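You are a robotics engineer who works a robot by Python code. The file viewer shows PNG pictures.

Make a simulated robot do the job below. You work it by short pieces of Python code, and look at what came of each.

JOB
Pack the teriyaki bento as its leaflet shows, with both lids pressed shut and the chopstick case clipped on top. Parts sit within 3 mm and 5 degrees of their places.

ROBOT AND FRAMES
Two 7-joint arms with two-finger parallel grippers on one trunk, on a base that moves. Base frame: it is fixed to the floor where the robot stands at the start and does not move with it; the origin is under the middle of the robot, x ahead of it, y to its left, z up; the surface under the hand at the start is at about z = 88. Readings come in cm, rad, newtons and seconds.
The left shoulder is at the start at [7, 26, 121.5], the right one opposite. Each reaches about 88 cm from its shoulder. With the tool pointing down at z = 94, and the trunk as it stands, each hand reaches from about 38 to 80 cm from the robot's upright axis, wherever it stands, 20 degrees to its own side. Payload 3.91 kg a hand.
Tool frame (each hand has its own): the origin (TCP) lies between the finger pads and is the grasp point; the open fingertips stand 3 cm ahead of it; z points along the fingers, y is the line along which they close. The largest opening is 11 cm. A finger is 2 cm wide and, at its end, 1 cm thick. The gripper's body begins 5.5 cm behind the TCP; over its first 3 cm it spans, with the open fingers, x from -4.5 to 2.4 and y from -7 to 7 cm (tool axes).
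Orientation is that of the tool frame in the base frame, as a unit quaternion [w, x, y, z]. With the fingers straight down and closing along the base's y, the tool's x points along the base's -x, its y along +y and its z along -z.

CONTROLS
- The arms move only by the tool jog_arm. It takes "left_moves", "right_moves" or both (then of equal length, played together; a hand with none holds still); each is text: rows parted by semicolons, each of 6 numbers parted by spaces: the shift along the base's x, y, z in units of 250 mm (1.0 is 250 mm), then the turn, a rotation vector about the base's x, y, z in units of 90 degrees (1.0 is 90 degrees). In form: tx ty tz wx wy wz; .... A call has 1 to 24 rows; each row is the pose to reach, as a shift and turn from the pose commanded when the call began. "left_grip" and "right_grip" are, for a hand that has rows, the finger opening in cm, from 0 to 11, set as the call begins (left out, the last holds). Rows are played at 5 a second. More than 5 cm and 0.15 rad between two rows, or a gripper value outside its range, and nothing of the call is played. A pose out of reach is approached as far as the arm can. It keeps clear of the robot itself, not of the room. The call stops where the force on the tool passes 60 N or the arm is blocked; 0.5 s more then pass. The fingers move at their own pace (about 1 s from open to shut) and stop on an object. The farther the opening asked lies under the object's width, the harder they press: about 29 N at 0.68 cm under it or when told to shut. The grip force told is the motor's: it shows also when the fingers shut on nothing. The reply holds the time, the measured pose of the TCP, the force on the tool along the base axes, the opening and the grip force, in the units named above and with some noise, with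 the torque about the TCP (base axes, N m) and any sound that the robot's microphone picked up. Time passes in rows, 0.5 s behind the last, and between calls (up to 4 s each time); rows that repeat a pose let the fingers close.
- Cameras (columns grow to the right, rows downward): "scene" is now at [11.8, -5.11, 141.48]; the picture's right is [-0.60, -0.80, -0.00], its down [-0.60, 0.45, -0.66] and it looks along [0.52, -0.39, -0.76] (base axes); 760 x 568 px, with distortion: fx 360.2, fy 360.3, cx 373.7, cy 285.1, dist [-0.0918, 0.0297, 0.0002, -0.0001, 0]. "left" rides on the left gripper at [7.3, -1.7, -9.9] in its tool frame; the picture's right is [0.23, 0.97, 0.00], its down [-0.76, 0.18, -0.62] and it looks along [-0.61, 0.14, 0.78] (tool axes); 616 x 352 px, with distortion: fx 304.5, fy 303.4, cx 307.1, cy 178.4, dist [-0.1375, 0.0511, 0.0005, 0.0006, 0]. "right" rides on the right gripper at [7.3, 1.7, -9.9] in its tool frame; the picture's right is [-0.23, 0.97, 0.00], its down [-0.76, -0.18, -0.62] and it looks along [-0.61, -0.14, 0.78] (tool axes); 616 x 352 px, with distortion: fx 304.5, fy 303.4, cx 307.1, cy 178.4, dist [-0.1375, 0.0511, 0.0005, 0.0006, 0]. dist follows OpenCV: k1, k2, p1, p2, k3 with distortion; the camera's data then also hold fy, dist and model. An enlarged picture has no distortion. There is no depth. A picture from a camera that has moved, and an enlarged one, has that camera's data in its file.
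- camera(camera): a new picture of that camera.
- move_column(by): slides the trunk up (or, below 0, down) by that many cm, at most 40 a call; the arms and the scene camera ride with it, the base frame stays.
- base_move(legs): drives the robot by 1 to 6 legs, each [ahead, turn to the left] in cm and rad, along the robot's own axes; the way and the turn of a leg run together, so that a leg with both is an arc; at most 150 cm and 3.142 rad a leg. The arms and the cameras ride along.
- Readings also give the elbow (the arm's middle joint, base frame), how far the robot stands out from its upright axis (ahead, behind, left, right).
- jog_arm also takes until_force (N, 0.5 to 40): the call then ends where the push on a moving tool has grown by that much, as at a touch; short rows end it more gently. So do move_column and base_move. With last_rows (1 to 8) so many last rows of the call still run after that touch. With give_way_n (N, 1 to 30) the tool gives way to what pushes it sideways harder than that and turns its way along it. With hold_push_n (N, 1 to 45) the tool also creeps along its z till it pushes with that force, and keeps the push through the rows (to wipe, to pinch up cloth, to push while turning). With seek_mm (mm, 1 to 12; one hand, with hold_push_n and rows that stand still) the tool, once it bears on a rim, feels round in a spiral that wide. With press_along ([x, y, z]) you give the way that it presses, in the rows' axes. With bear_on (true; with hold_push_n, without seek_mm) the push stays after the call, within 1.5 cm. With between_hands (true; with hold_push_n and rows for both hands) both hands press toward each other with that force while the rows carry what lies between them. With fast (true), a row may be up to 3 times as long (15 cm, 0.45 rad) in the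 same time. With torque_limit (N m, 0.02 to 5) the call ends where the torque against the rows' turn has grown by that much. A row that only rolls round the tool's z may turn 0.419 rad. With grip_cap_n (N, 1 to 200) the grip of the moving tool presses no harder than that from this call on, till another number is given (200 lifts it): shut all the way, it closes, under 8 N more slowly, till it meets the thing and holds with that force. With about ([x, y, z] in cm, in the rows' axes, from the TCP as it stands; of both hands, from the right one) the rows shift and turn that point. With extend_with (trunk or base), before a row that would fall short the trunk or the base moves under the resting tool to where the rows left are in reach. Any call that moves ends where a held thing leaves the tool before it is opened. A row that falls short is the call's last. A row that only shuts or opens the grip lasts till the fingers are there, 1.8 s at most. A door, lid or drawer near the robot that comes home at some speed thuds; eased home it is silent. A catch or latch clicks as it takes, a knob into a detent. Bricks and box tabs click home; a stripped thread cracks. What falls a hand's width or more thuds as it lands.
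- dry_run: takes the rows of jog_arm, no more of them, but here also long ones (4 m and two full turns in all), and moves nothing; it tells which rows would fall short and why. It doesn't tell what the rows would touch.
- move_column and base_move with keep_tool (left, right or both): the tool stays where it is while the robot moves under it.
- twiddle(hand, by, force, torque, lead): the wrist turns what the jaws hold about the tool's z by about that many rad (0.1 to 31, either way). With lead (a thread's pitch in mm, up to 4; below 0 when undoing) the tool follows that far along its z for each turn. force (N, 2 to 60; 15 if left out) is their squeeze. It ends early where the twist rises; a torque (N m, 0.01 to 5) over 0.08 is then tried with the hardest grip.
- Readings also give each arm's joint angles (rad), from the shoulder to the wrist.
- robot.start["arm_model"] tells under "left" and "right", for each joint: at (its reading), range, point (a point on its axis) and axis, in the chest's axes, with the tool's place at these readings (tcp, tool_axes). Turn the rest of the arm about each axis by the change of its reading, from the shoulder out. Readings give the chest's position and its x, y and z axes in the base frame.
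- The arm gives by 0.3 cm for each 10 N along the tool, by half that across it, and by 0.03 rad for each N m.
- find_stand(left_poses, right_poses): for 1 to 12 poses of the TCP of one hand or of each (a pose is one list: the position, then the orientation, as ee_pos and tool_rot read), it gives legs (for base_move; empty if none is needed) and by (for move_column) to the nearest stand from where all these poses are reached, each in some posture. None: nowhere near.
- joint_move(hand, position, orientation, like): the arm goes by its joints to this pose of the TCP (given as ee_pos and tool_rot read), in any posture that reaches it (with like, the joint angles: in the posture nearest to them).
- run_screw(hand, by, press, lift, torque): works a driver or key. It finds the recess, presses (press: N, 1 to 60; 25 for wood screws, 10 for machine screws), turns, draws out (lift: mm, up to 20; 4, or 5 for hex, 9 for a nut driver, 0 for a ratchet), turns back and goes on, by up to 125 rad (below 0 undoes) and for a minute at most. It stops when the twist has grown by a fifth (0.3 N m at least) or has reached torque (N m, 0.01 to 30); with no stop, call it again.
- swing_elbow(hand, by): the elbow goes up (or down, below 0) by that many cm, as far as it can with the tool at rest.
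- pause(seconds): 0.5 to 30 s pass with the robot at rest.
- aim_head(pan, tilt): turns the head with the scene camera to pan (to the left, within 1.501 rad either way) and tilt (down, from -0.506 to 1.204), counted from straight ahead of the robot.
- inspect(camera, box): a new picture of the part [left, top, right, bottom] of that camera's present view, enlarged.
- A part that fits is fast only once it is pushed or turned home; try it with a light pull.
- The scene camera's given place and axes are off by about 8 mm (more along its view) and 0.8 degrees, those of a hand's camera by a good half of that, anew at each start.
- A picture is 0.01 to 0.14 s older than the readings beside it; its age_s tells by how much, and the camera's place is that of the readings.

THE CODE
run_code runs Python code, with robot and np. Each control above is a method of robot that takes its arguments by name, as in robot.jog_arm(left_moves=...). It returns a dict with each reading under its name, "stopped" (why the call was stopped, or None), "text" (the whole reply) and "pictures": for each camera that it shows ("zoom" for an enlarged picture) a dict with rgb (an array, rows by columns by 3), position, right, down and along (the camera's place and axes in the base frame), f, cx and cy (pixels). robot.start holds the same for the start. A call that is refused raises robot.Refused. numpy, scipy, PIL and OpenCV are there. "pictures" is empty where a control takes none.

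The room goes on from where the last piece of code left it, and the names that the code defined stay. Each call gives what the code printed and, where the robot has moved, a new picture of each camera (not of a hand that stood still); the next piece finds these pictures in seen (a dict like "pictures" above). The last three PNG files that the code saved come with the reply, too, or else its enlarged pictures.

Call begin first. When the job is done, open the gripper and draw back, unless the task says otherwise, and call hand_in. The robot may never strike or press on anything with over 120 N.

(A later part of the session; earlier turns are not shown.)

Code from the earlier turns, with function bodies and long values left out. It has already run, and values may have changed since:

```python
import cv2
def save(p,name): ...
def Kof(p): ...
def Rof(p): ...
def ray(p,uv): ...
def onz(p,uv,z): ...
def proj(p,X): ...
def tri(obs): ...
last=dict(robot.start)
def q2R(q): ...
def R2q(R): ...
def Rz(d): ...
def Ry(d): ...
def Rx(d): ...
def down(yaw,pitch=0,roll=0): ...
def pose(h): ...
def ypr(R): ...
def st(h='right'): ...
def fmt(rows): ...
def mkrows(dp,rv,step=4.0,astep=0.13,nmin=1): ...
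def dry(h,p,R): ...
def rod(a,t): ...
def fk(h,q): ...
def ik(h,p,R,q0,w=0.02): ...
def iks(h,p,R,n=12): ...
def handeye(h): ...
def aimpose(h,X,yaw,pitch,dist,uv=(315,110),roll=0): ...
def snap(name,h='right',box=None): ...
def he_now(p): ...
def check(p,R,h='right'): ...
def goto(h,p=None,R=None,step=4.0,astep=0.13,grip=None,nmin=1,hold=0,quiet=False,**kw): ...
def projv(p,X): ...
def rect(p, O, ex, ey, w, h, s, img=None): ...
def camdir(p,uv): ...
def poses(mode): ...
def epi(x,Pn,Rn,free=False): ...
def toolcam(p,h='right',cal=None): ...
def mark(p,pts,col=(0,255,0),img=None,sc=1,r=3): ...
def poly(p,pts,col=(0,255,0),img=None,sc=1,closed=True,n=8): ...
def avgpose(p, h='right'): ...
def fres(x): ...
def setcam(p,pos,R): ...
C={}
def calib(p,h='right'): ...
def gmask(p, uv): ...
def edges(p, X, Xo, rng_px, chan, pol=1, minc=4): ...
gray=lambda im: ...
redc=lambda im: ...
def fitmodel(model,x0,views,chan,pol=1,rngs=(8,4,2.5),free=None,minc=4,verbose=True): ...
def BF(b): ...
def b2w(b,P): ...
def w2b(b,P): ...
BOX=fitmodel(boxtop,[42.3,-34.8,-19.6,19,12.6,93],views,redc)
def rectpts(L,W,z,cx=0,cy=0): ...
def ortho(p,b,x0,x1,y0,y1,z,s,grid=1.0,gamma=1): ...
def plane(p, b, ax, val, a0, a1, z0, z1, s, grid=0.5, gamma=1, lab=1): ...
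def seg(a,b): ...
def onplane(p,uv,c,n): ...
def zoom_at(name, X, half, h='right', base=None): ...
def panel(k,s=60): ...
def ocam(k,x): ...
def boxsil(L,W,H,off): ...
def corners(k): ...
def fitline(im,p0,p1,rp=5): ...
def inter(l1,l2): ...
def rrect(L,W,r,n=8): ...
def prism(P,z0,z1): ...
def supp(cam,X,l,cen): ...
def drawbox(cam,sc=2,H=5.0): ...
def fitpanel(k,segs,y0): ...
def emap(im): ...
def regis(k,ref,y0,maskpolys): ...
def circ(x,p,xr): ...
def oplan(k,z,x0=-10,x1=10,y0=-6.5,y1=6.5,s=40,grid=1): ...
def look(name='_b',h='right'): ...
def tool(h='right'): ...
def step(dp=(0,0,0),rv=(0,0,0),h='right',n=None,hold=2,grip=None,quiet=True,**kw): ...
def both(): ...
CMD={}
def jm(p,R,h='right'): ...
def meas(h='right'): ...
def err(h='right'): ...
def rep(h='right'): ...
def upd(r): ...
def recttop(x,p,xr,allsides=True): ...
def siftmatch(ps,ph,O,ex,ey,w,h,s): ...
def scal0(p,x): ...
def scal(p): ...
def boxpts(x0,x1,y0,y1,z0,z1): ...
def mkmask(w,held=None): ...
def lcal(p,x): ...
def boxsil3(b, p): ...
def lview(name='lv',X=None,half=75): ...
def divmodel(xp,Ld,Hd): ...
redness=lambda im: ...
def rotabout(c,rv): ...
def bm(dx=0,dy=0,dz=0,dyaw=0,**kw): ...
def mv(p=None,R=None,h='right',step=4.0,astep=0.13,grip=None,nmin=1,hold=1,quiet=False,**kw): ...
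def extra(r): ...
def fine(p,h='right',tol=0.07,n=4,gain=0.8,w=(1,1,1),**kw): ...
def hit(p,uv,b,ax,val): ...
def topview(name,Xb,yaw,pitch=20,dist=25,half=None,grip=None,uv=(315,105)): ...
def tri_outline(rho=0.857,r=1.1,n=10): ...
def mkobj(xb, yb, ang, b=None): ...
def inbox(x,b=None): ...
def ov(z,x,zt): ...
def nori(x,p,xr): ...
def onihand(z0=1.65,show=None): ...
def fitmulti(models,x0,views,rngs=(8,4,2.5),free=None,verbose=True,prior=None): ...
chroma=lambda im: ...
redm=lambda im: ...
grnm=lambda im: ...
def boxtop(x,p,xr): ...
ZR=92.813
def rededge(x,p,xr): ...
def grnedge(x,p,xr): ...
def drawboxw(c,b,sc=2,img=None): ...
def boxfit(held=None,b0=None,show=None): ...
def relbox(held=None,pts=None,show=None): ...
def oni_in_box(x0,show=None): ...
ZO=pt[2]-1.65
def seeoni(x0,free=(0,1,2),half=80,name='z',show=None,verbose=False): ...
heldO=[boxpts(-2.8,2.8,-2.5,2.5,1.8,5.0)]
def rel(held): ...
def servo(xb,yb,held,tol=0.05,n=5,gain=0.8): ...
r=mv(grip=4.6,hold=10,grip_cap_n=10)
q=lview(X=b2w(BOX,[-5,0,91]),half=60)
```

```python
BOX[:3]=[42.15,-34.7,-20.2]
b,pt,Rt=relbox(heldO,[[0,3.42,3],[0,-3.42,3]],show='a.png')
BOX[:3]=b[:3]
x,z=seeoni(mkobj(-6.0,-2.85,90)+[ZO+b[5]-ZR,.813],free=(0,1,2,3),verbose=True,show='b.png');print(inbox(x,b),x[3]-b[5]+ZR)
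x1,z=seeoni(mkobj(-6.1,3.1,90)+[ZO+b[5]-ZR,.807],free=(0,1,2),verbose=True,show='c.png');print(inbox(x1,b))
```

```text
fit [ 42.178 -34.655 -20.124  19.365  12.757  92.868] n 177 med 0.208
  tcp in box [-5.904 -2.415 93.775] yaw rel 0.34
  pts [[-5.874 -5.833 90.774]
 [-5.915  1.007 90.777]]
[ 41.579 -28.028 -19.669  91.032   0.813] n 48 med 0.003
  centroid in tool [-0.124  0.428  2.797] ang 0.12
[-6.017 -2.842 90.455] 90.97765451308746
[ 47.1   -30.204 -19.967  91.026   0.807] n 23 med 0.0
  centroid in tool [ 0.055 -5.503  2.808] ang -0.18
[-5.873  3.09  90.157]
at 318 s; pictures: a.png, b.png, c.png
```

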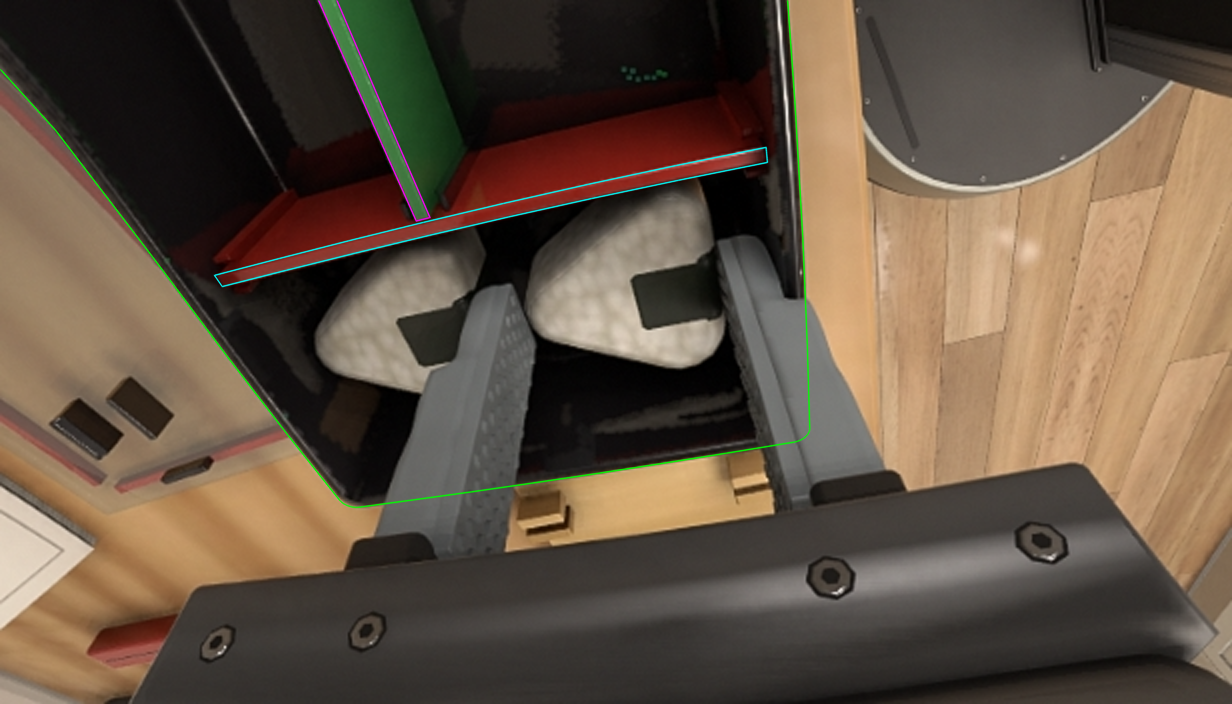

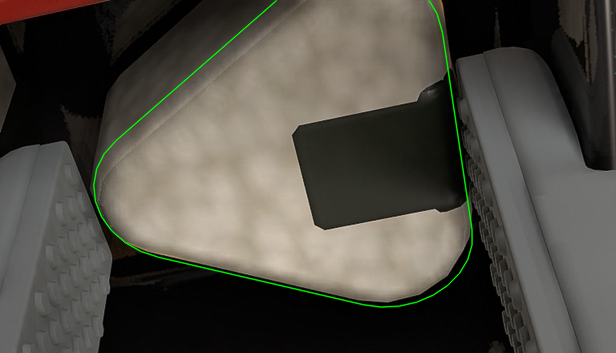

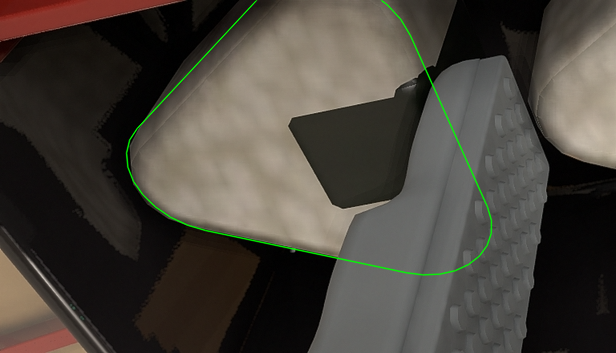

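```python
bm(-0.03,-0.05,0.55,nmin=5,hold=4)
mv(grip=5.16,hold=8)
r=bm(0,0.1,0.5,nmin=5,hold=8)
F=last['right_mean force']
if F[2]>-1.0:
    bm(0,0.3,3.5,nmin=8,hold=3)
    mv(grip=10,hold=4,quiet=True)
    heldO=[]
    O2,b=oni_in_box(x,show='a.png');O1,b=oni_in_box(x1)
    save(ortho(C['bf'],b,-10.5,0,-7,7,91.0+b[5]-ZR,50),'b.png')
```

```text
t 319 p [ 41.929 -28.112  94.38 ] box [-6.058 -2.485 94.38 ] ypr [70.168  0.172 -0.112] e [ 0.08   0.044 -0.006] F [-0.3, 0.05, -0.64] T [0.0, 0.0, 0.02] w 4.82 gf 8.3
t 321 p [ 41.96  -28.132  94.361] box [-6.05  -2.449 94.361] ypr [70.158  0.167 -0.11 ] e [ 0.112  0.025 -0.025] F [0.29, 0.16, -0.15] T [-0.04, -0.01, 0.03] w 5.11 gf 0.2
t 324 p [ 41.989 -28.2    94.945] box [-5.996 -2.398 94.945] ypr [70.172  0.178 -0.15 ] e [ 0.047 -0.009  0.059] F [0.05, -0.03, 0.18] T [0.02, -0.04, -0.01] w 5.11 gf 0.1
t 326 p [ 42.229 -28.226  98.429] box [-6.054 -2.164 98.429] ypr [70.2    0.203 -0.053] e [0.005 0.068 0.043] F [-0.01, -0.04, 0.51] T [0.02, -0.05, 0.04] w 5.11 gf 0.1
  fit [ 42.134 -34.469 -20.056  19.365  12.757  92.809] n 289 med 0.243
  centroid in tool [-0.136  0.86   7.374] ang -0.01
  onigiri in box [-6.062 -2.853 90.206]
  fit [ 42.133 -34.47  -20.067  19.365  12.757  92.81 ] n 288 med 0.237
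  centroid in tool [ 0.075 -5.118  7.375] ang 0.01
  onigiri in box [-5.876  3.125 90.244]
at 328 s; pictures: scene, right, a.png, b.png
```

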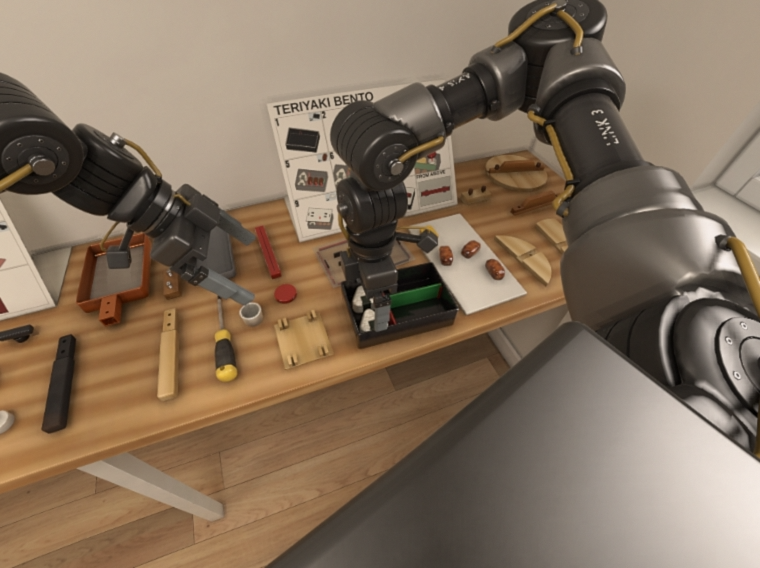

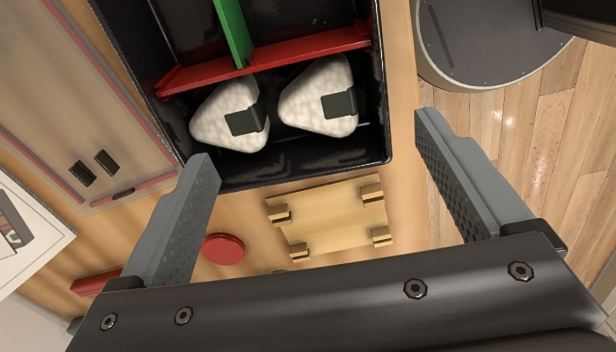

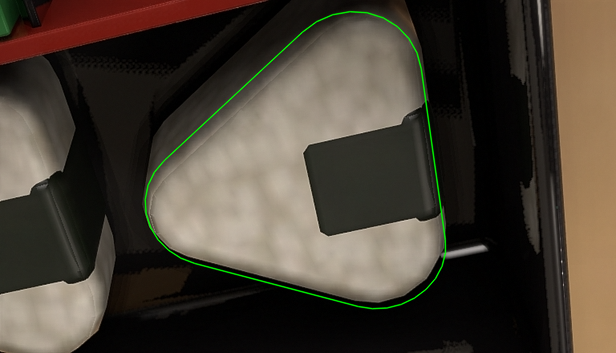

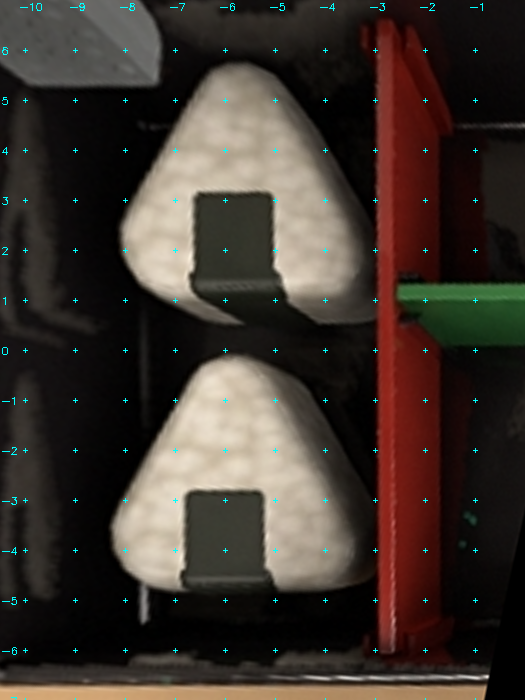

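```python
BOX[:3]=[42.15,-34.6,-20.1]
def quiet(f,*a,**k):
    import io,contextlib
    with contextlib.redirect_stdout(io.StringIO()): return f(*a,**k)
def drag(dx,dy,dyaw=0,push=2.0,n=6):
    o,M=BF(BOX);dp=np.array([dx,dy,0])@M;rv=np.radians([0,0,dyaw])
    rows=[np.zeros(6)]*4+mkrows(dp,rv,nmin=n);rows+=[rows[-1]]*3
    r=upd(robot.jog_arm(right_moves=fmt(rows),hold_push_n=push));extra(r)
    p,R=CMD['right'];p=p+dp;p[2]=meas()[0][2];CMD['right']=[p,Rz(dyaw)@R];rep();return r
def touch(depth=1.2,f=1.8,n=12):
    r=bm(0,0,-depth,nmin=n,hold=2,until_force=f);return r['stopped']
Rp=down(90+BOX[2])
mv(b2w(BOX,[-5.9,3.1,96]),Rp,grip=0.0,hold=8,grip_cap_n=5,quiet=True)
mv(b2w(BOX,[-5.9,3.1,94.8]),hold=2,quiet=True)
s=touch()
t0_=rel([])[0];print(t0_)
if s:
    drag(-0.19,-0.11);t1_=rel([])[0];print(t1_-t0_)
    bm(0,0,1.5,nmin=4,quiet=True)
    mv(grip=7,hold=4,R=None,quiet=True) if False else None
    bm(0,-4,0,quiet=True,hold=2)
    O1,b=oni_in_box(O1,show='a.png')
```

```text
>> ['stopped in row 5 (right hand): the force on the tool changed by as much as was asked']
t 334 p [ 47.171 -30.186  94.654] box [-5.87   3.198 94.654] ypr [69.956 -0.058  0.123] e [ 0.082 -0.062  0.001] F [-0.2, 0.5, 0.6] T [0.06, -0.03, 0.0] w 2.22 gf 0.0
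[-5.663  3.684 94.609]
t 337 p [ 47.145 -29.873  94.529] box [-6.155  3.066 94.529] ypr [70.087 -0.029  0.154] e [0.094 0.035 0.   ] F [0.12, -1.57, 1.45] T [-0.05, 0.0, 0.08] w 0.62 gf 3.7
[ 0.038 -0.569 -0.053]
  fit [ 42.184 -34.315 -18.824  19.365  12.757  93.324] n 58 med 0.252
Traceback (most recent call last):
  File "code60", line 10, in oni_in_box
    x,z=seeoni(x0,show=show);print('  onigiri in box',inbox(x,b));return x,b
        ~~~~~~^^^^^^^^^^^^^^
  File "code64", line 4, in seeoni
    x=fitmodel(nori,x0,[z],gray,rngs=(10,4,1.5),free=list(free),verbose=verbose)
  File "code18", line 45, in fitmodel
    s=least_squares(f,x[free],loss='cauchy',f_scale=0.5,x_scale=0.1);x[free]=s.x
  File "code18", line 44, in f
    return np.concatenate([((projv(p,model(z,p,xr)[0][idx])-uv)*n).sum(1)/(p['f']/304)**0.7 for p,idx,uv,n in obs])
           ~~~~~~~~~~~~~~^^^^^^^^^^^^^^^^^^^^^^^^^^^^^^^^^^^^^^^^^^^^^^^^^^^^^^^^^^^^^^^^^^^^^^^^^^^^^^^^^^^^^^^^^^
ValueError: need at least one array to concatenate
at 341 s; pictures: scene, right, 817_zoom.png, 818_zoom.png, 820_zoom.png
```

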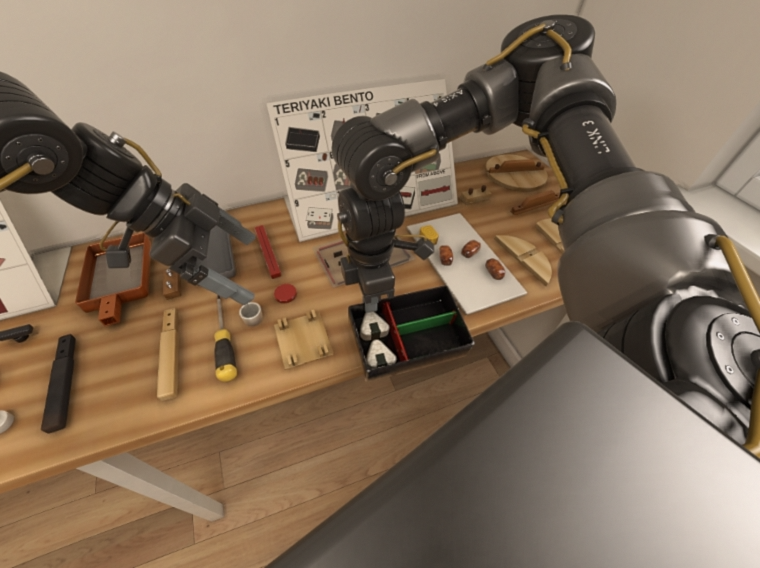

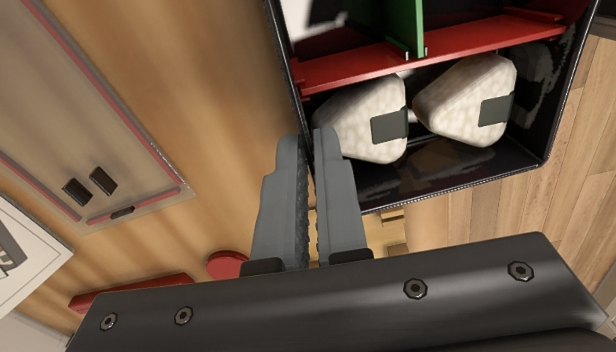

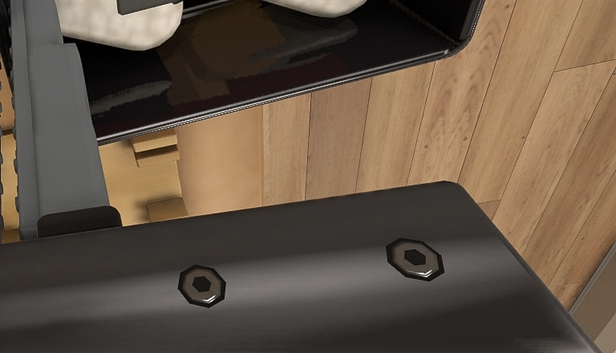

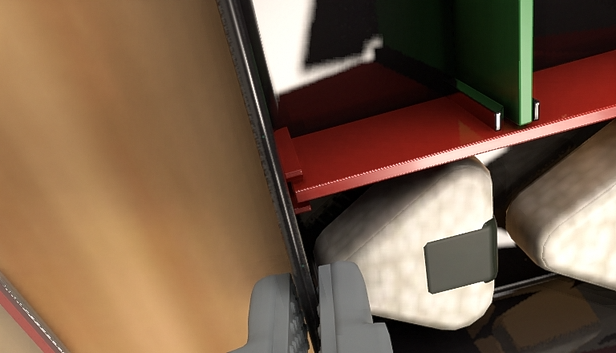

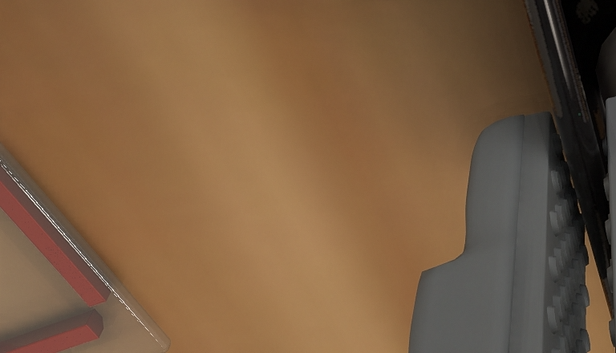

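```python
rep()
s=zoom_at('sz',b2w(BOX,[0,-6,92]),90,'scene');save(s,'a.png')
q=lview(X=b2w(BOX,[-6,-5,91]),half=100);save(cv2.resize(q['rgb'][::-1,::-1],None,fx=2,fy=2),'b.png')
z=snap('z',box=[240,90,380,170]);save(z,'c.png')
```

```text
t 341 p [ 43.159 -28.733  95.906] box [-5.856 -1.069 95.906] ypr [69.954 -0.184 -0.191] e [-0.135 -0.2   -0.123] F [-0.5, 0.38, -2.25] T [-0.04, -0.09, -0.05] w 0.56 gf 6.7
at 341 s; pictures: a.png, b.png, c.png
```

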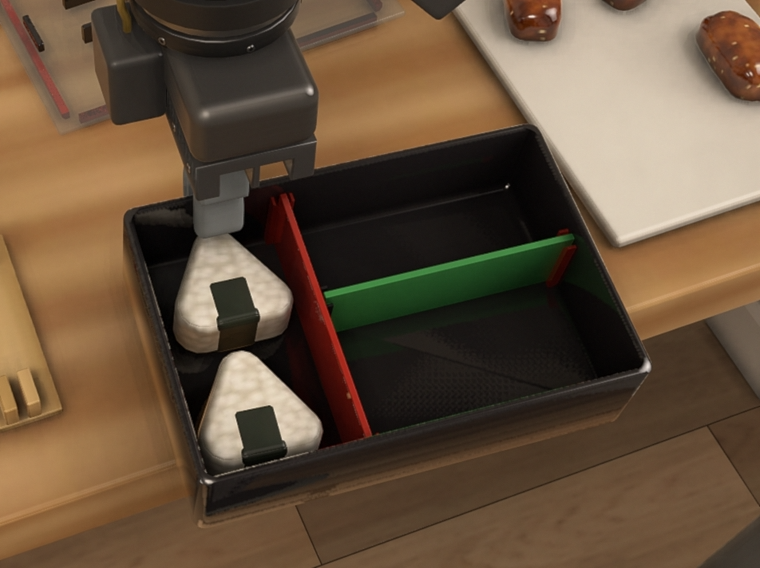

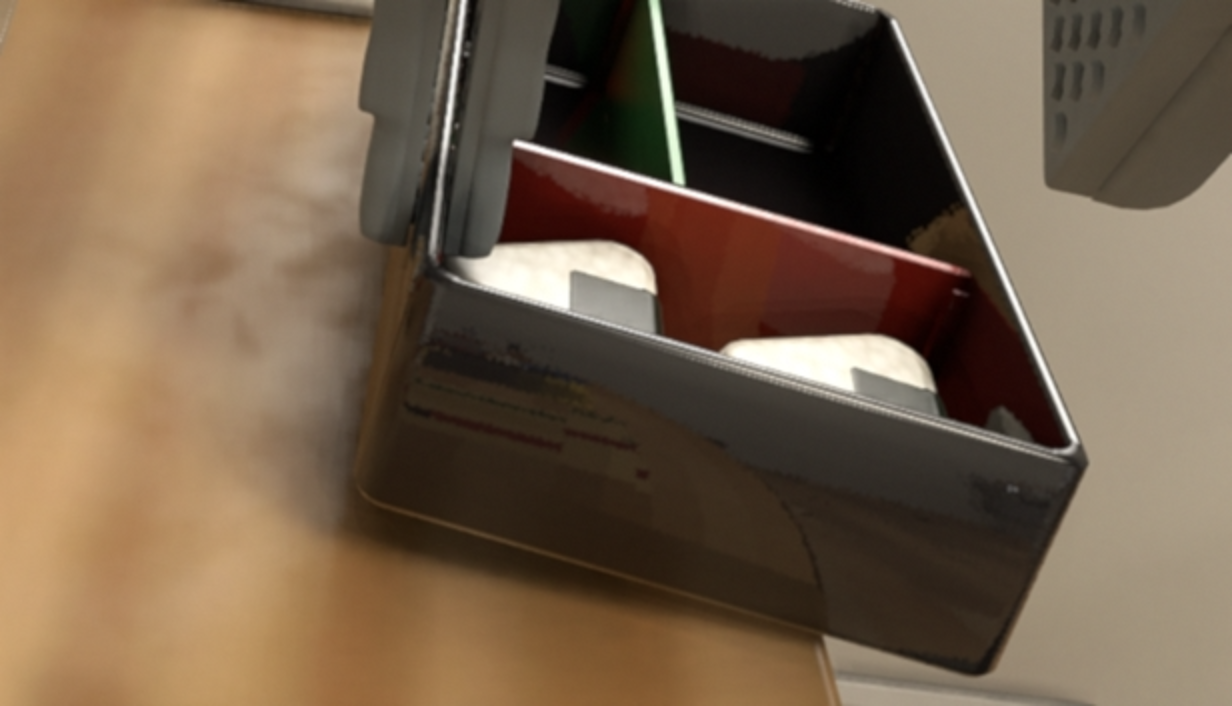

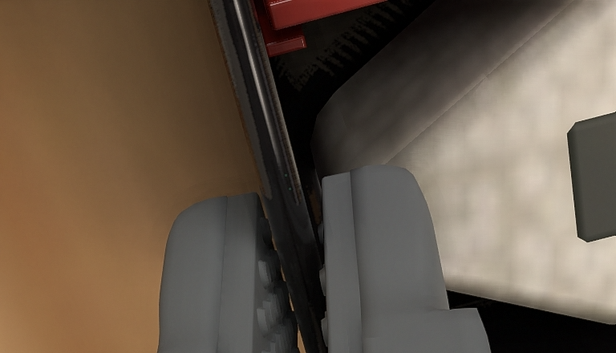

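```python
r=bm(0,0.3,-1.45,nmin=20,hold=3,until_force=5)
q=lview(X=b2w(BOX,[-6,-5,91]),half=100);save(cv2.resize(q['rgb'][::-1,::-1],None,fx=2,fy=2),'b.png')
```

```text
>> ['stopped in row 22 (right hand): the force on the tool changed by as much as was asked']
t 346 p [ 43.614 -28.654  94.73 ] box [-6.087 -0.669 94.73 ] ypr [70.044 -0.18  -0.157] e [ 0.064 -0.027  0.014] F [0.13, -0.84, 2.74] T [-0.02, -0.04, -0.01] w 0.39 gf 4.9
at 346 s; pictures: scene, right, b.png
```

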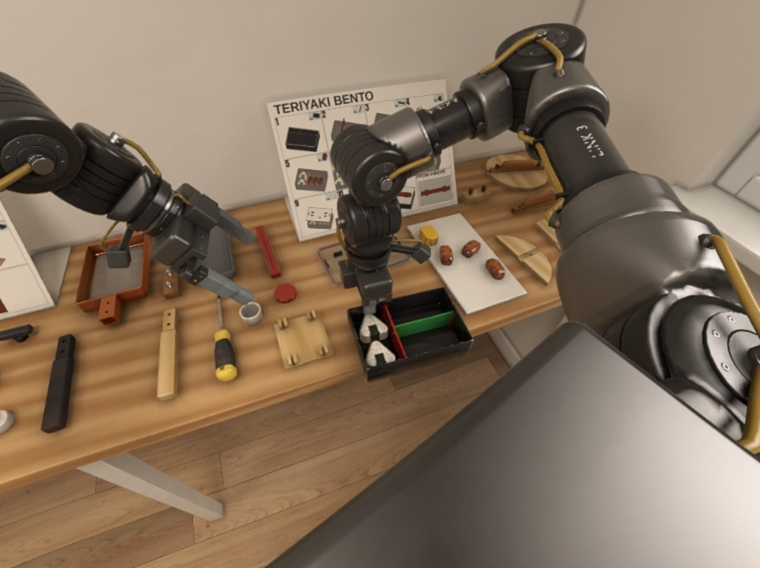

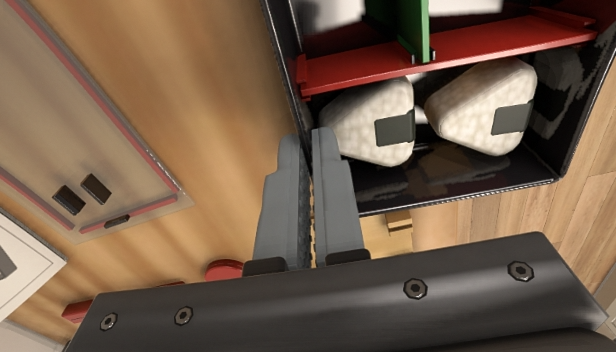

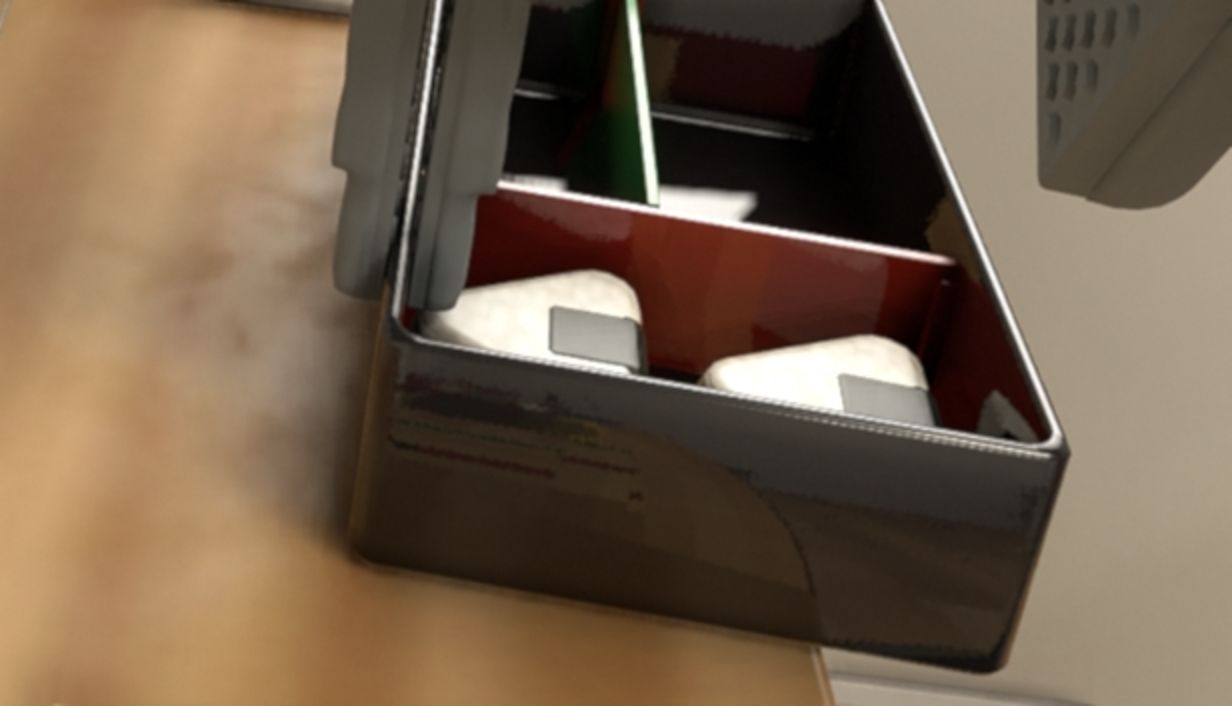

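```python
r=bm(0,0,0.08,grip=0.0,grip_cap_n=25,hold=8)
r=bm(0,3.0,0,nmin=20,hold=3,until_force=8)
s=zoom_at('sz',b2w(BOX,[0,-3,92]),90,'scene');save(s,'a.png')
```

```text
t 348 p [ 43.632 -28.676  94.757] box [-6.073 -0.645 94.757] ypr [70.02  -0.19  -0.186] e [ 0.082 -0.048 -0.038] F [-0.46, 0.0, -1.56] T [-0.03, -0.07, -0.02] w 0.35 gf 29.1
t 352 p [ 46.47  -29.669  94.743] box [-6.116  2.362 94.743] ypr [69.937 -0.273 -0.186] e [ 0.103 -0.01  -0.053] F [-0.08, 0.03, -2.22] T [-0.04, -0.05, -0.08] w 0.35 gf 29.1
at 352 s; pictures: scene, right, a.png
```

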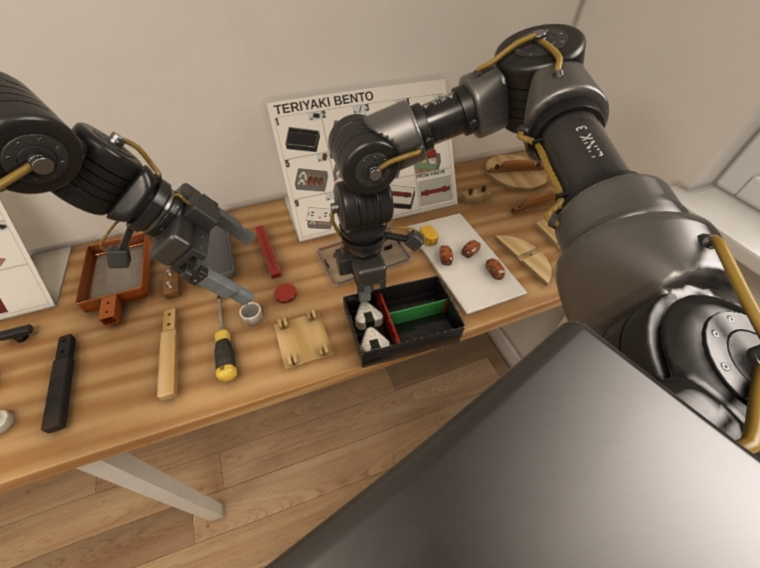

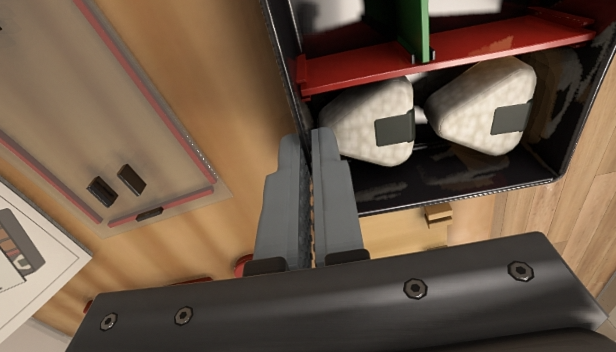

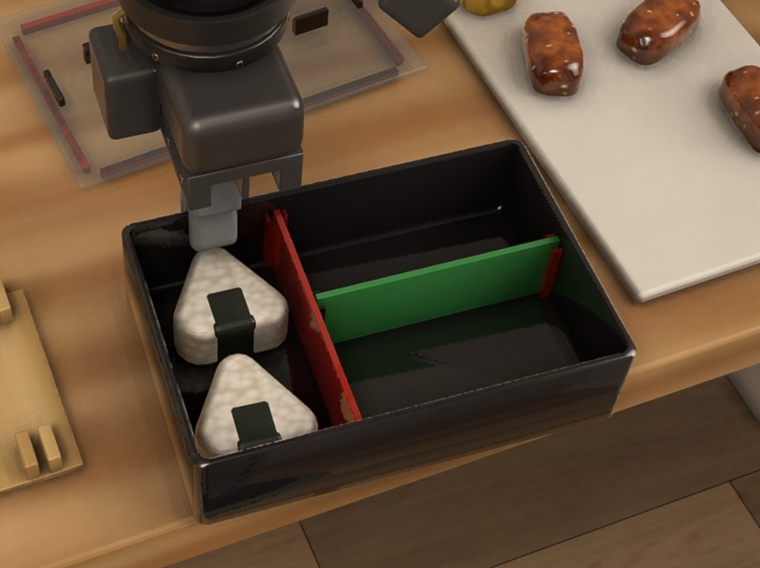

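```python
r=bm(0,4.2,0,nmin=21,hold=3,until_force=8)
assert not r['stopped']
for i in range(6):
    if last['right_mean force'][2]>-0.4: break
    bm(0,0,-0.06,hold=6)
s=zoom_at('sz',b2w(BOX,[0,0,92]),90,'scene');save(s,'a.png')
```

```text
t 357 p [ 50.357 -31.115  94.807] box [-6.093  6.509 94.807] ypr [69.997 -0.209 -0.104] e [ 0.046 -0.013  0.011] F [-0.29, 0.22, -2.1] T [-0.11, 0.0, 0.02] w 0.35 gf 28.8
t 359 p [ 50.358 -31.12   94.807] box [-6.088  6.512 94.807] ypr [69.999 -0.206 -0.112] e [ 0.047 -0.019  0.071] F [0.11, 0.14, -1.99] T [-0.06, -0.01, 0.01] w 0.35 gf 29.2
t 360 p [ 50.413 -31.087  94.71 ] box [-6.139  6.552 94.71 ] ypr [69.951 -0.19   0.031] e [0.102 0.015 0.034] F [-0.01, 0.47, -0.86] T [-0.02, 0.03, 0.02] w 0.35 gf 29.3
t 362 p [ 50.45  -31.051  94.66 ] box [-6.185  6.575 94.66 ] ypr [69.945 -0.23  -0.047] e [0.139 0.05  0.045] F [-0.21, 0.1, 0.68] T [0.11, -0.02, 0.02] w 0.35 gf 29.3
at 362 s; pictures: scene, right, a.png
```

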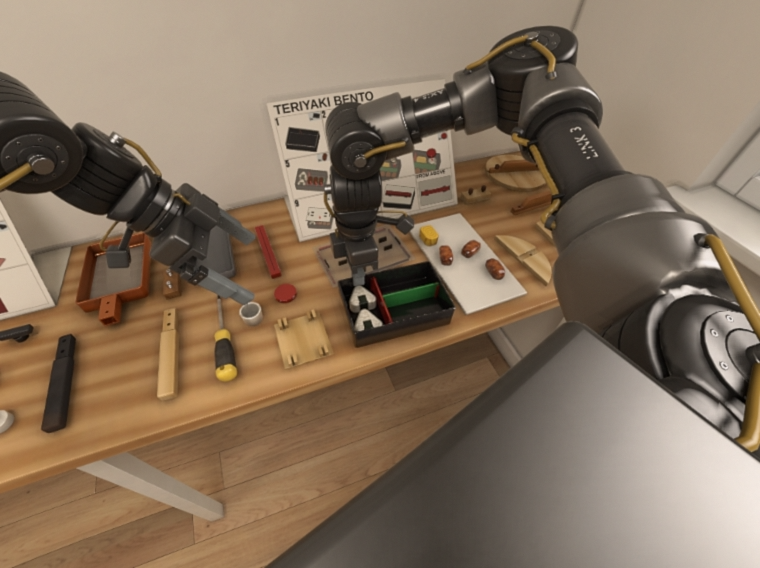

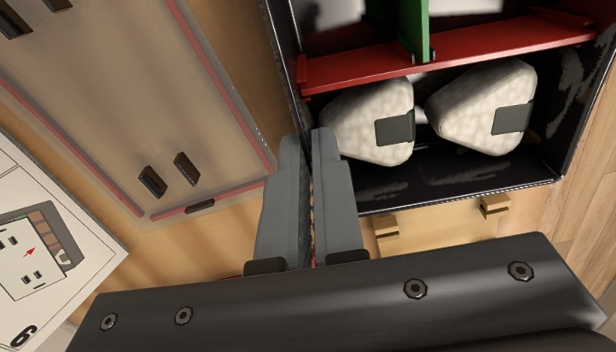

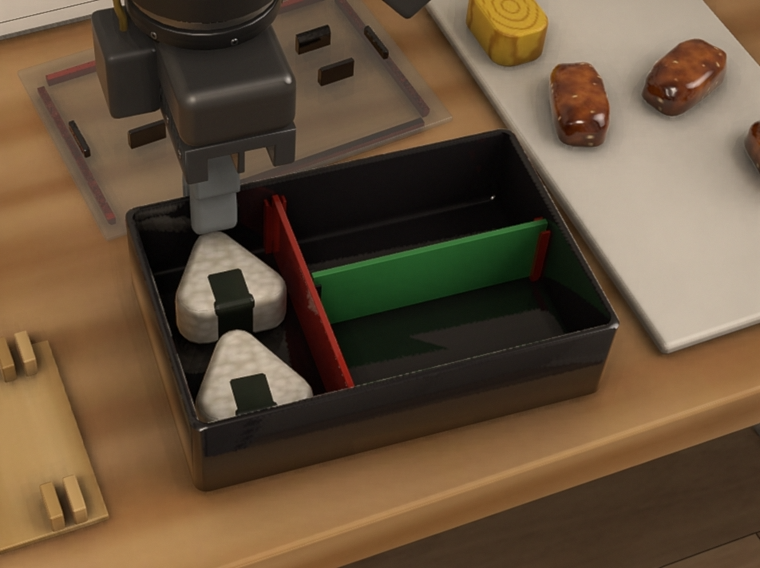

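```python
def setgrip(w,cap=200,tol=0.15):
    for i in range(4):
        mv(grip=w,hold=4,grip_cap_n=cap,quiet=True)
        if abs(last['right_grip_width']-w)<tol: break
    print('  grip',last['right_grip_width'],'gf',last['right_grasp_force'],'F',last.get('right_mean force'))
    assert abs(last['right_grip_width']-w)<tol,'opening not reached'
def liftfree(dz=0.4):
    bm(0,0,dz,nmin=3,hold=6,quiet=True);F=last['right_mean force'];print('  lift test F',F)
    assert F[2]>-1.0,'something hangs on the fingers'
setgrip(2.0);liftfree()
bm(0,0,5,nmin=3,quiet=True)
BOX[:3]=[42.5,-34.7,-20.05]
setgrip(11)
c=topview('v',[-2,0,92],70,12,27)
b,_=boxfit();b,_=boxfit(b0=b,show='a.png');BOX[:3]=b[:3]
O2,b=oni_in_box(mkobj(-6.05,-2.85,90)+[ZO,.813]);O1,b=oni_in_box(mkobj(-5.88,3.12,90)+[ZO,.807])
save(ortho(C['bf'],b,-10.5,0,-7,7,91.0+b[5]-ZR,50),'b.png')
```

```text
grip 1.94 gf 0.1 F [0.12, 0.12, 0.65]
  lift test F [-0.23, 0.3, 0.23]
  grip 10.99 gf 0.0 F [-0.1, -0.12, 0.03]
  fit [ 42.558 -34.228 -19.999  19.365  12.757  92.811] n 446 med 0.237
  fit [ 42.558 -34.226 -19.994  19.365  12.757  92.811] n 446 med 0.243
  fit [ 42.558 -34.228 -19.998  19.365  12.757  92.811] n 446 med 0.233
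  centroid in tool [-9.042  3.031 14.559] ang -2.46
  onigiri in box [-6.488 -3.076 87.713]
  fit [ 42.558 -34.227 -20.003  19.365  12.757  92.811] n 446 med 0.229
  centroid in tool [-8.438 -2.938 14.698] ang -0.7
  onigiri in box [-5.888  2.895 89.475]
at 370 s; pictures: scene, right, a.png, b.png
```

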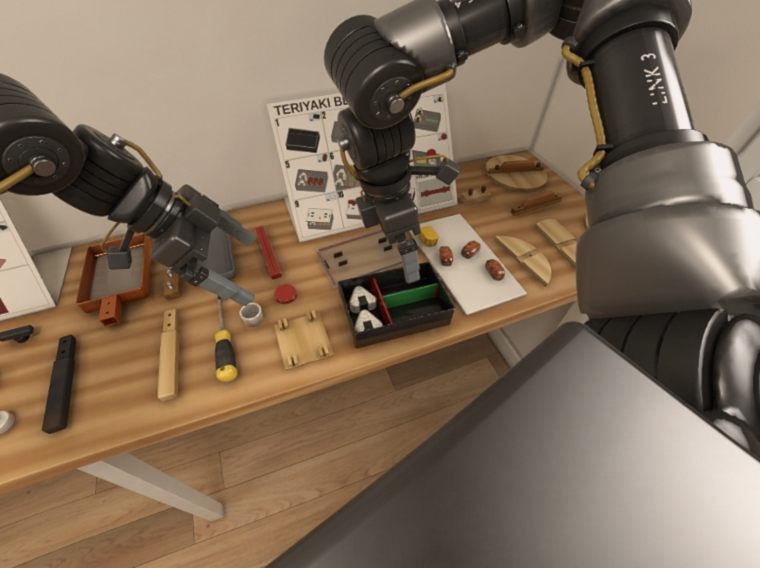

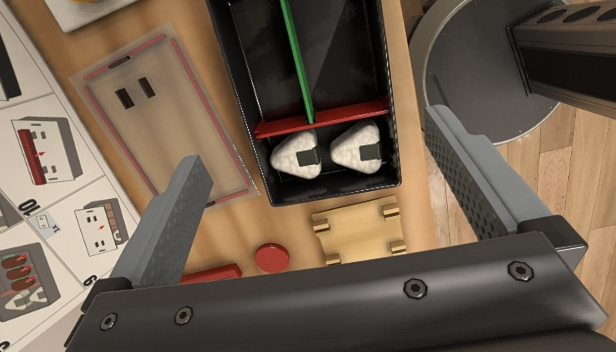

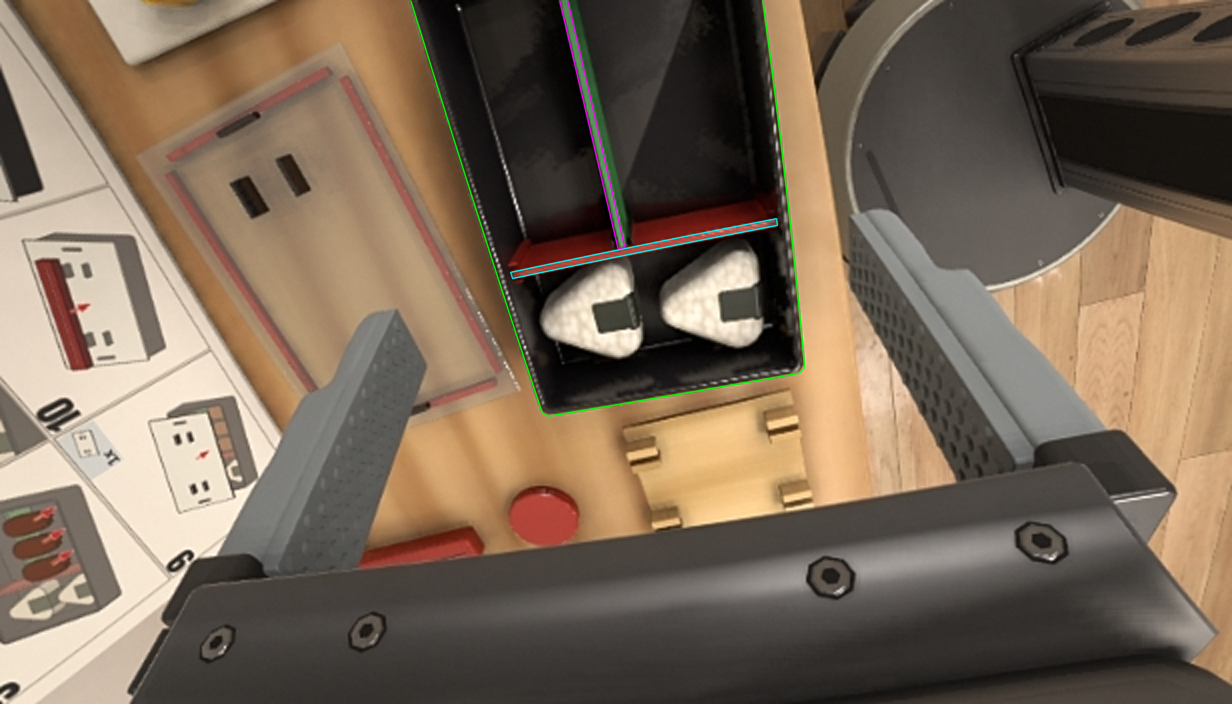

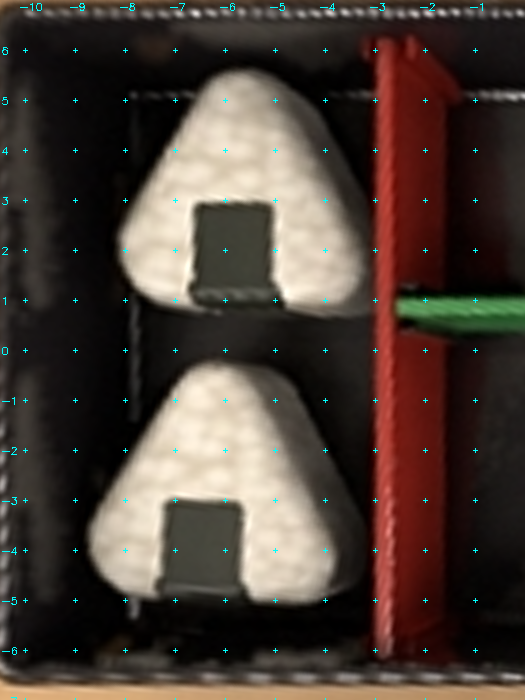

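```python
setgrip(0.0,cap=200)
Rp=down(90+BOX[2]-2.3)
mv(b2w(BOX,[-6.49,-3.0,98]),Rp,quiet=True)
mv(b2w(BOX,[-6.49,-3.0,95.0]),nmin=6,hold=2,until_force=4)
s=touch(1.3,2.0,14)
t0_,b,Rt=rel([]);print(s,t0_)
q=lview(X=b2w(BOX,[-6,-1,91]),half=60);save(q['rgb'][::-1,::-1],'b.png')
```

```text
grip 0.0 gf 20.1 F [-0.07, 0.04, 0.13]
t 375 p [ 41.983 -27.108  95.051] box [-6.492 -2.975 95.051] ypr [67.874 -0.028  0.034] e [ 0.024 -0.007  0.051] F [0.27, 0.04, -0.28] T [-0.03, -0.03, 0.0] w 0.0 gf 20.6
  >> ['stopped in row 10 (right hand): the force on the tool changed by as much as was asked']
t 378 p [ 41.993 -27.044  94.28 ] box [-6.556 -2.987 94.28 ] ypr [67.888  0.015  0.038] e [0.035 0.058 0.   ] F [-1.2, 0.6, 0.5] T [0.04, 0.02, 0.02] w 0.0 gf 20.4
stopped in row 10 (right hand): the force on the tool changed by as much as was asked; the commanded pose now lies on the row's line, as far along as the tool got [-6.418 -3.03  94.252]
at 378 s; pictures: scene, right, b.png
```

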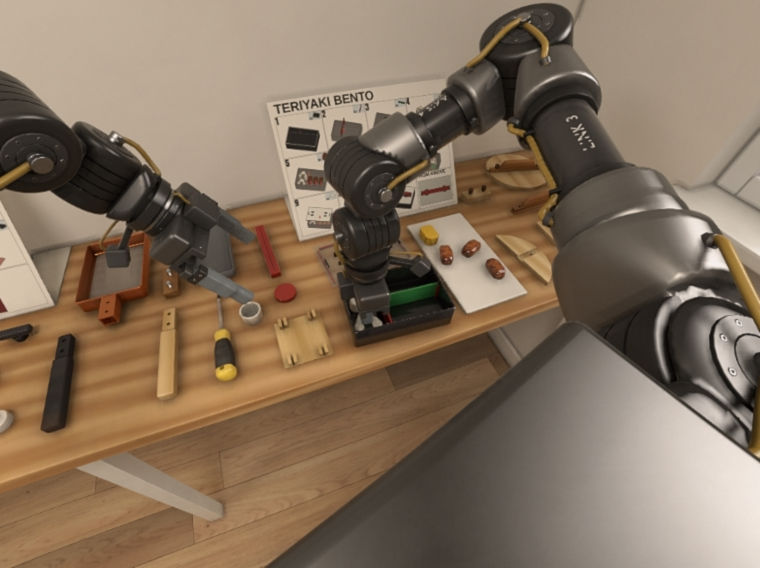

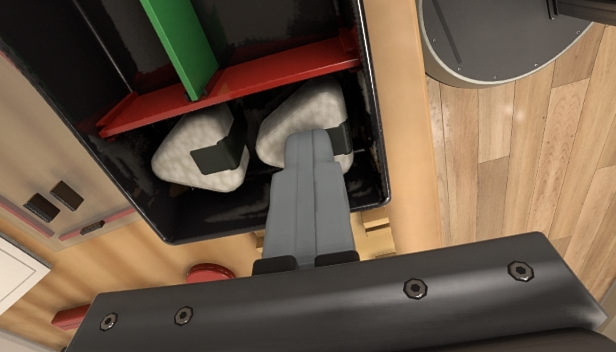

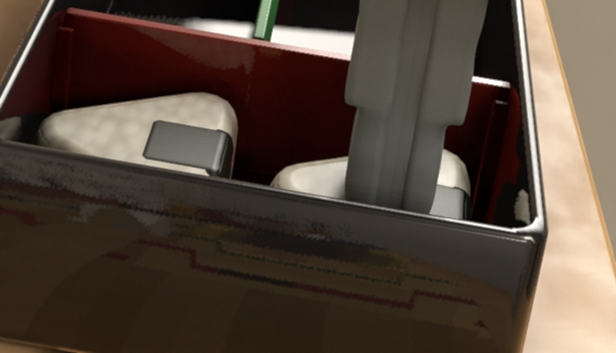

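```python
drag(0.43,0.08,2.3,push=2.0,n=8)
t1_=rel([])[0];print(t1_-t0_)
bm(0,0,0.5,nmin=3,hold=3)
bm(-2.5,0,4.5,nmin=3,hold=2,quiet=True)
O2,b=oni_in_box(mkobj(-6.06,-3.0,90)+[ZO,.813],show='a.png')
```

```text
t 381 p [ 41.996 -27.622  94.236] box [-6.014 -2.787 94.236] ypr [70.283 -0.074  0.066] e [ 0.109 -0.089  0.   ] F [0.04, 0.85, 2.11] T [0.04, 0.01, 0.01] w 0.0 gf 20.5
[0.418 0.122 0.013]
t 382 p [ 41.912 -27.48   94.739] box [-6.119 -2.915 94.739] ypr [70.35  -0.214 -0.016] e [0.025 0.053 0.003] F [-0.13, 0.07, -0.07] T [-0.03, 0.0, -0.01] w 0.0 gf 20.5
  fit [ 42.676 -34.231 -20.086  19.365  12.757  92.846] n 250 med 0.167
  centroid in tool [2.586 0.027 8.242] ang -0.86
  onigiri in box [-6.048 -2.933 89.561]
at 383 s; pictures: scene, right, a.png
```

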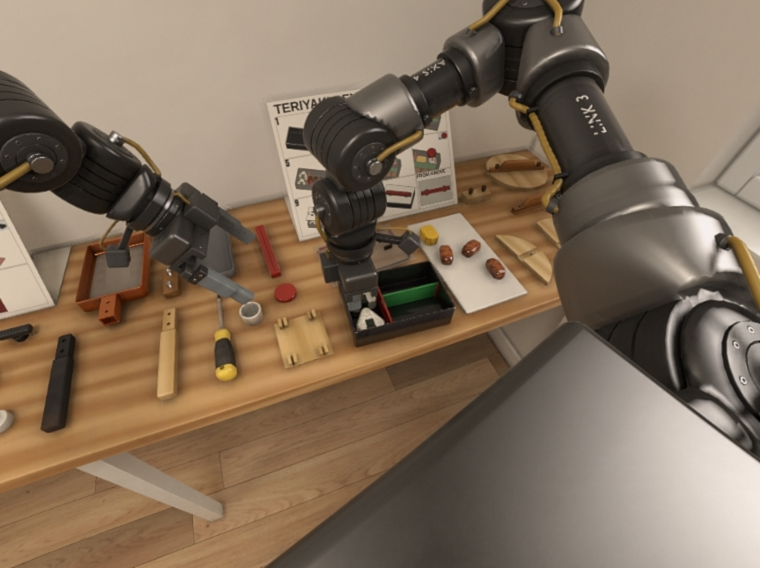

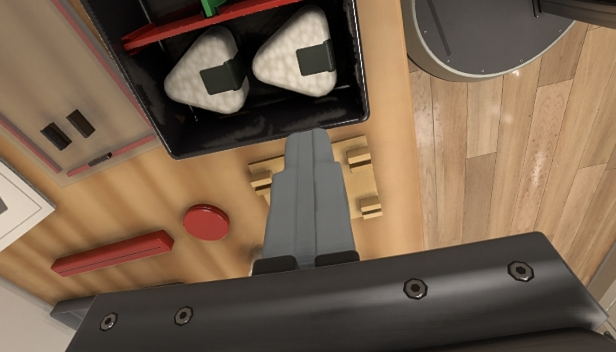

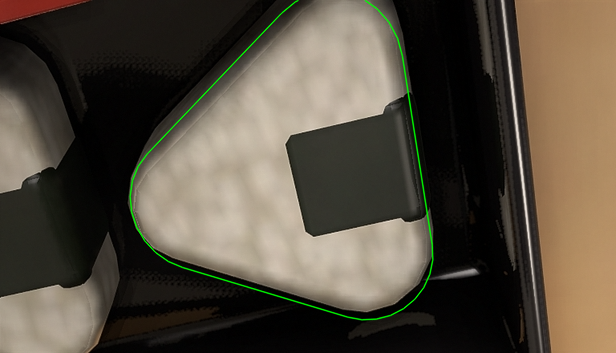

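```python
O1,b=oni_in_box(mkobj(-5.89,2.9,89.5)+[ZO,.807]);e=np.array([-6.06,2.99,90])-inbox(O1,b);print(e)
BOX[:3]=(BOX[:3]+b[:3])/2
def topdrag(xb,yb,ztcp,e,push=2.0,yaw=90):
    assert last['right_grip_width']<0.15
    mv(b2w(BOX,[xb,yb,max(CMD['right'][0][2],96.6)]),down(yaw+BOX[2]-e[2]),quiet=True)
    r=mv(b2w(BOX,[xb,yb,ztcp+0.7]),nmin=8,hold=2,until_force=4,quiet=True);assert not r['stopped']
    s=touch(1.3,2.0,14);assert s
    t0=rel([])[0];print('  touch at',t0);assert abs(t0[2]-ztcp)<0.35
    drag(e[0],e[1],e[2],push=push,n=8)
    t1=rel([])[0];print('  moved',t1-t0)
    bm(0,0,0.5,nmin=3,hold=1,quiet=True)
    mv(CMD['right'][0]*[1,1,0]+[0,0,99.2],nmin=3,quiet=True)
topdrag(-5.89,2.9,94.25,e)
mv(b2w(BOX,[-8.5,0,99.2]),down(90+BOX[2]),hold=2,quiet=True)
O1,b=oni_in_box(mkobj(-6.06,3.0,90)+[ZO,.807]);O2,b=oni_in_box(O2)
save(ortho(C['bf'],b,-10.5,0,-7,7,91.0+b[5]-ZR,50),'b.png')
```

```text
fit [ 42.676 -34.231 -20.081  19.365  12.757  92.846] n 250 med 0.154
  centroid in tool [ 2.813 -5.827  8.239] ang -0.85
  onigiri in box [-5.864  2.923 89.569]
[-0.196  0.067  0.431]
  >> ['stopped in row 9 (right hand): the force on the tool changed by as much as was asked']
t 389 p [ 47.426 -29.695  94.236] box [-5.907  2.964 94.236] ypr [69.726 -0.087 -0.046] e [ 0.066 -0.006  0.   ] F [-0.4, 0.7, 0.3] T [0.01, 0.01, 0.01] w 0.0 gf 20.7
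  touch at [-5.845  2.953 94.269]
t 392 p [ 47.484 -29.588  94.311] box [-6.027  2.983 94.311] ypr [70.307  0.036 -0.051] e [-0.005 -0.06   0.   ] F [0.22, -0.31, 2.95] T [-0.02, 0.05, 0.0] w 0.0 gf 20.6
  moved [-0.146  0.043 -0.008]
  fit [ 42.618 -34.002 -20.053  19.365  12.757  92.885] n 235 med 0.127
  centroid in tool [ 2.391 -3.037  8.116] ang -0.77
  onigiri in box [-5.994  2.96  89.575]
  fit [ 42.617 -34.002 -20.054  19.365  12.757  92.885] n 235 med 0.115
  centroid in tool [2.294 2.869 8.118] ang -0.88
  onigiri in box [-6.055 -2.945 89.462]
at 395 s; pictures: scene, right, b.png
```

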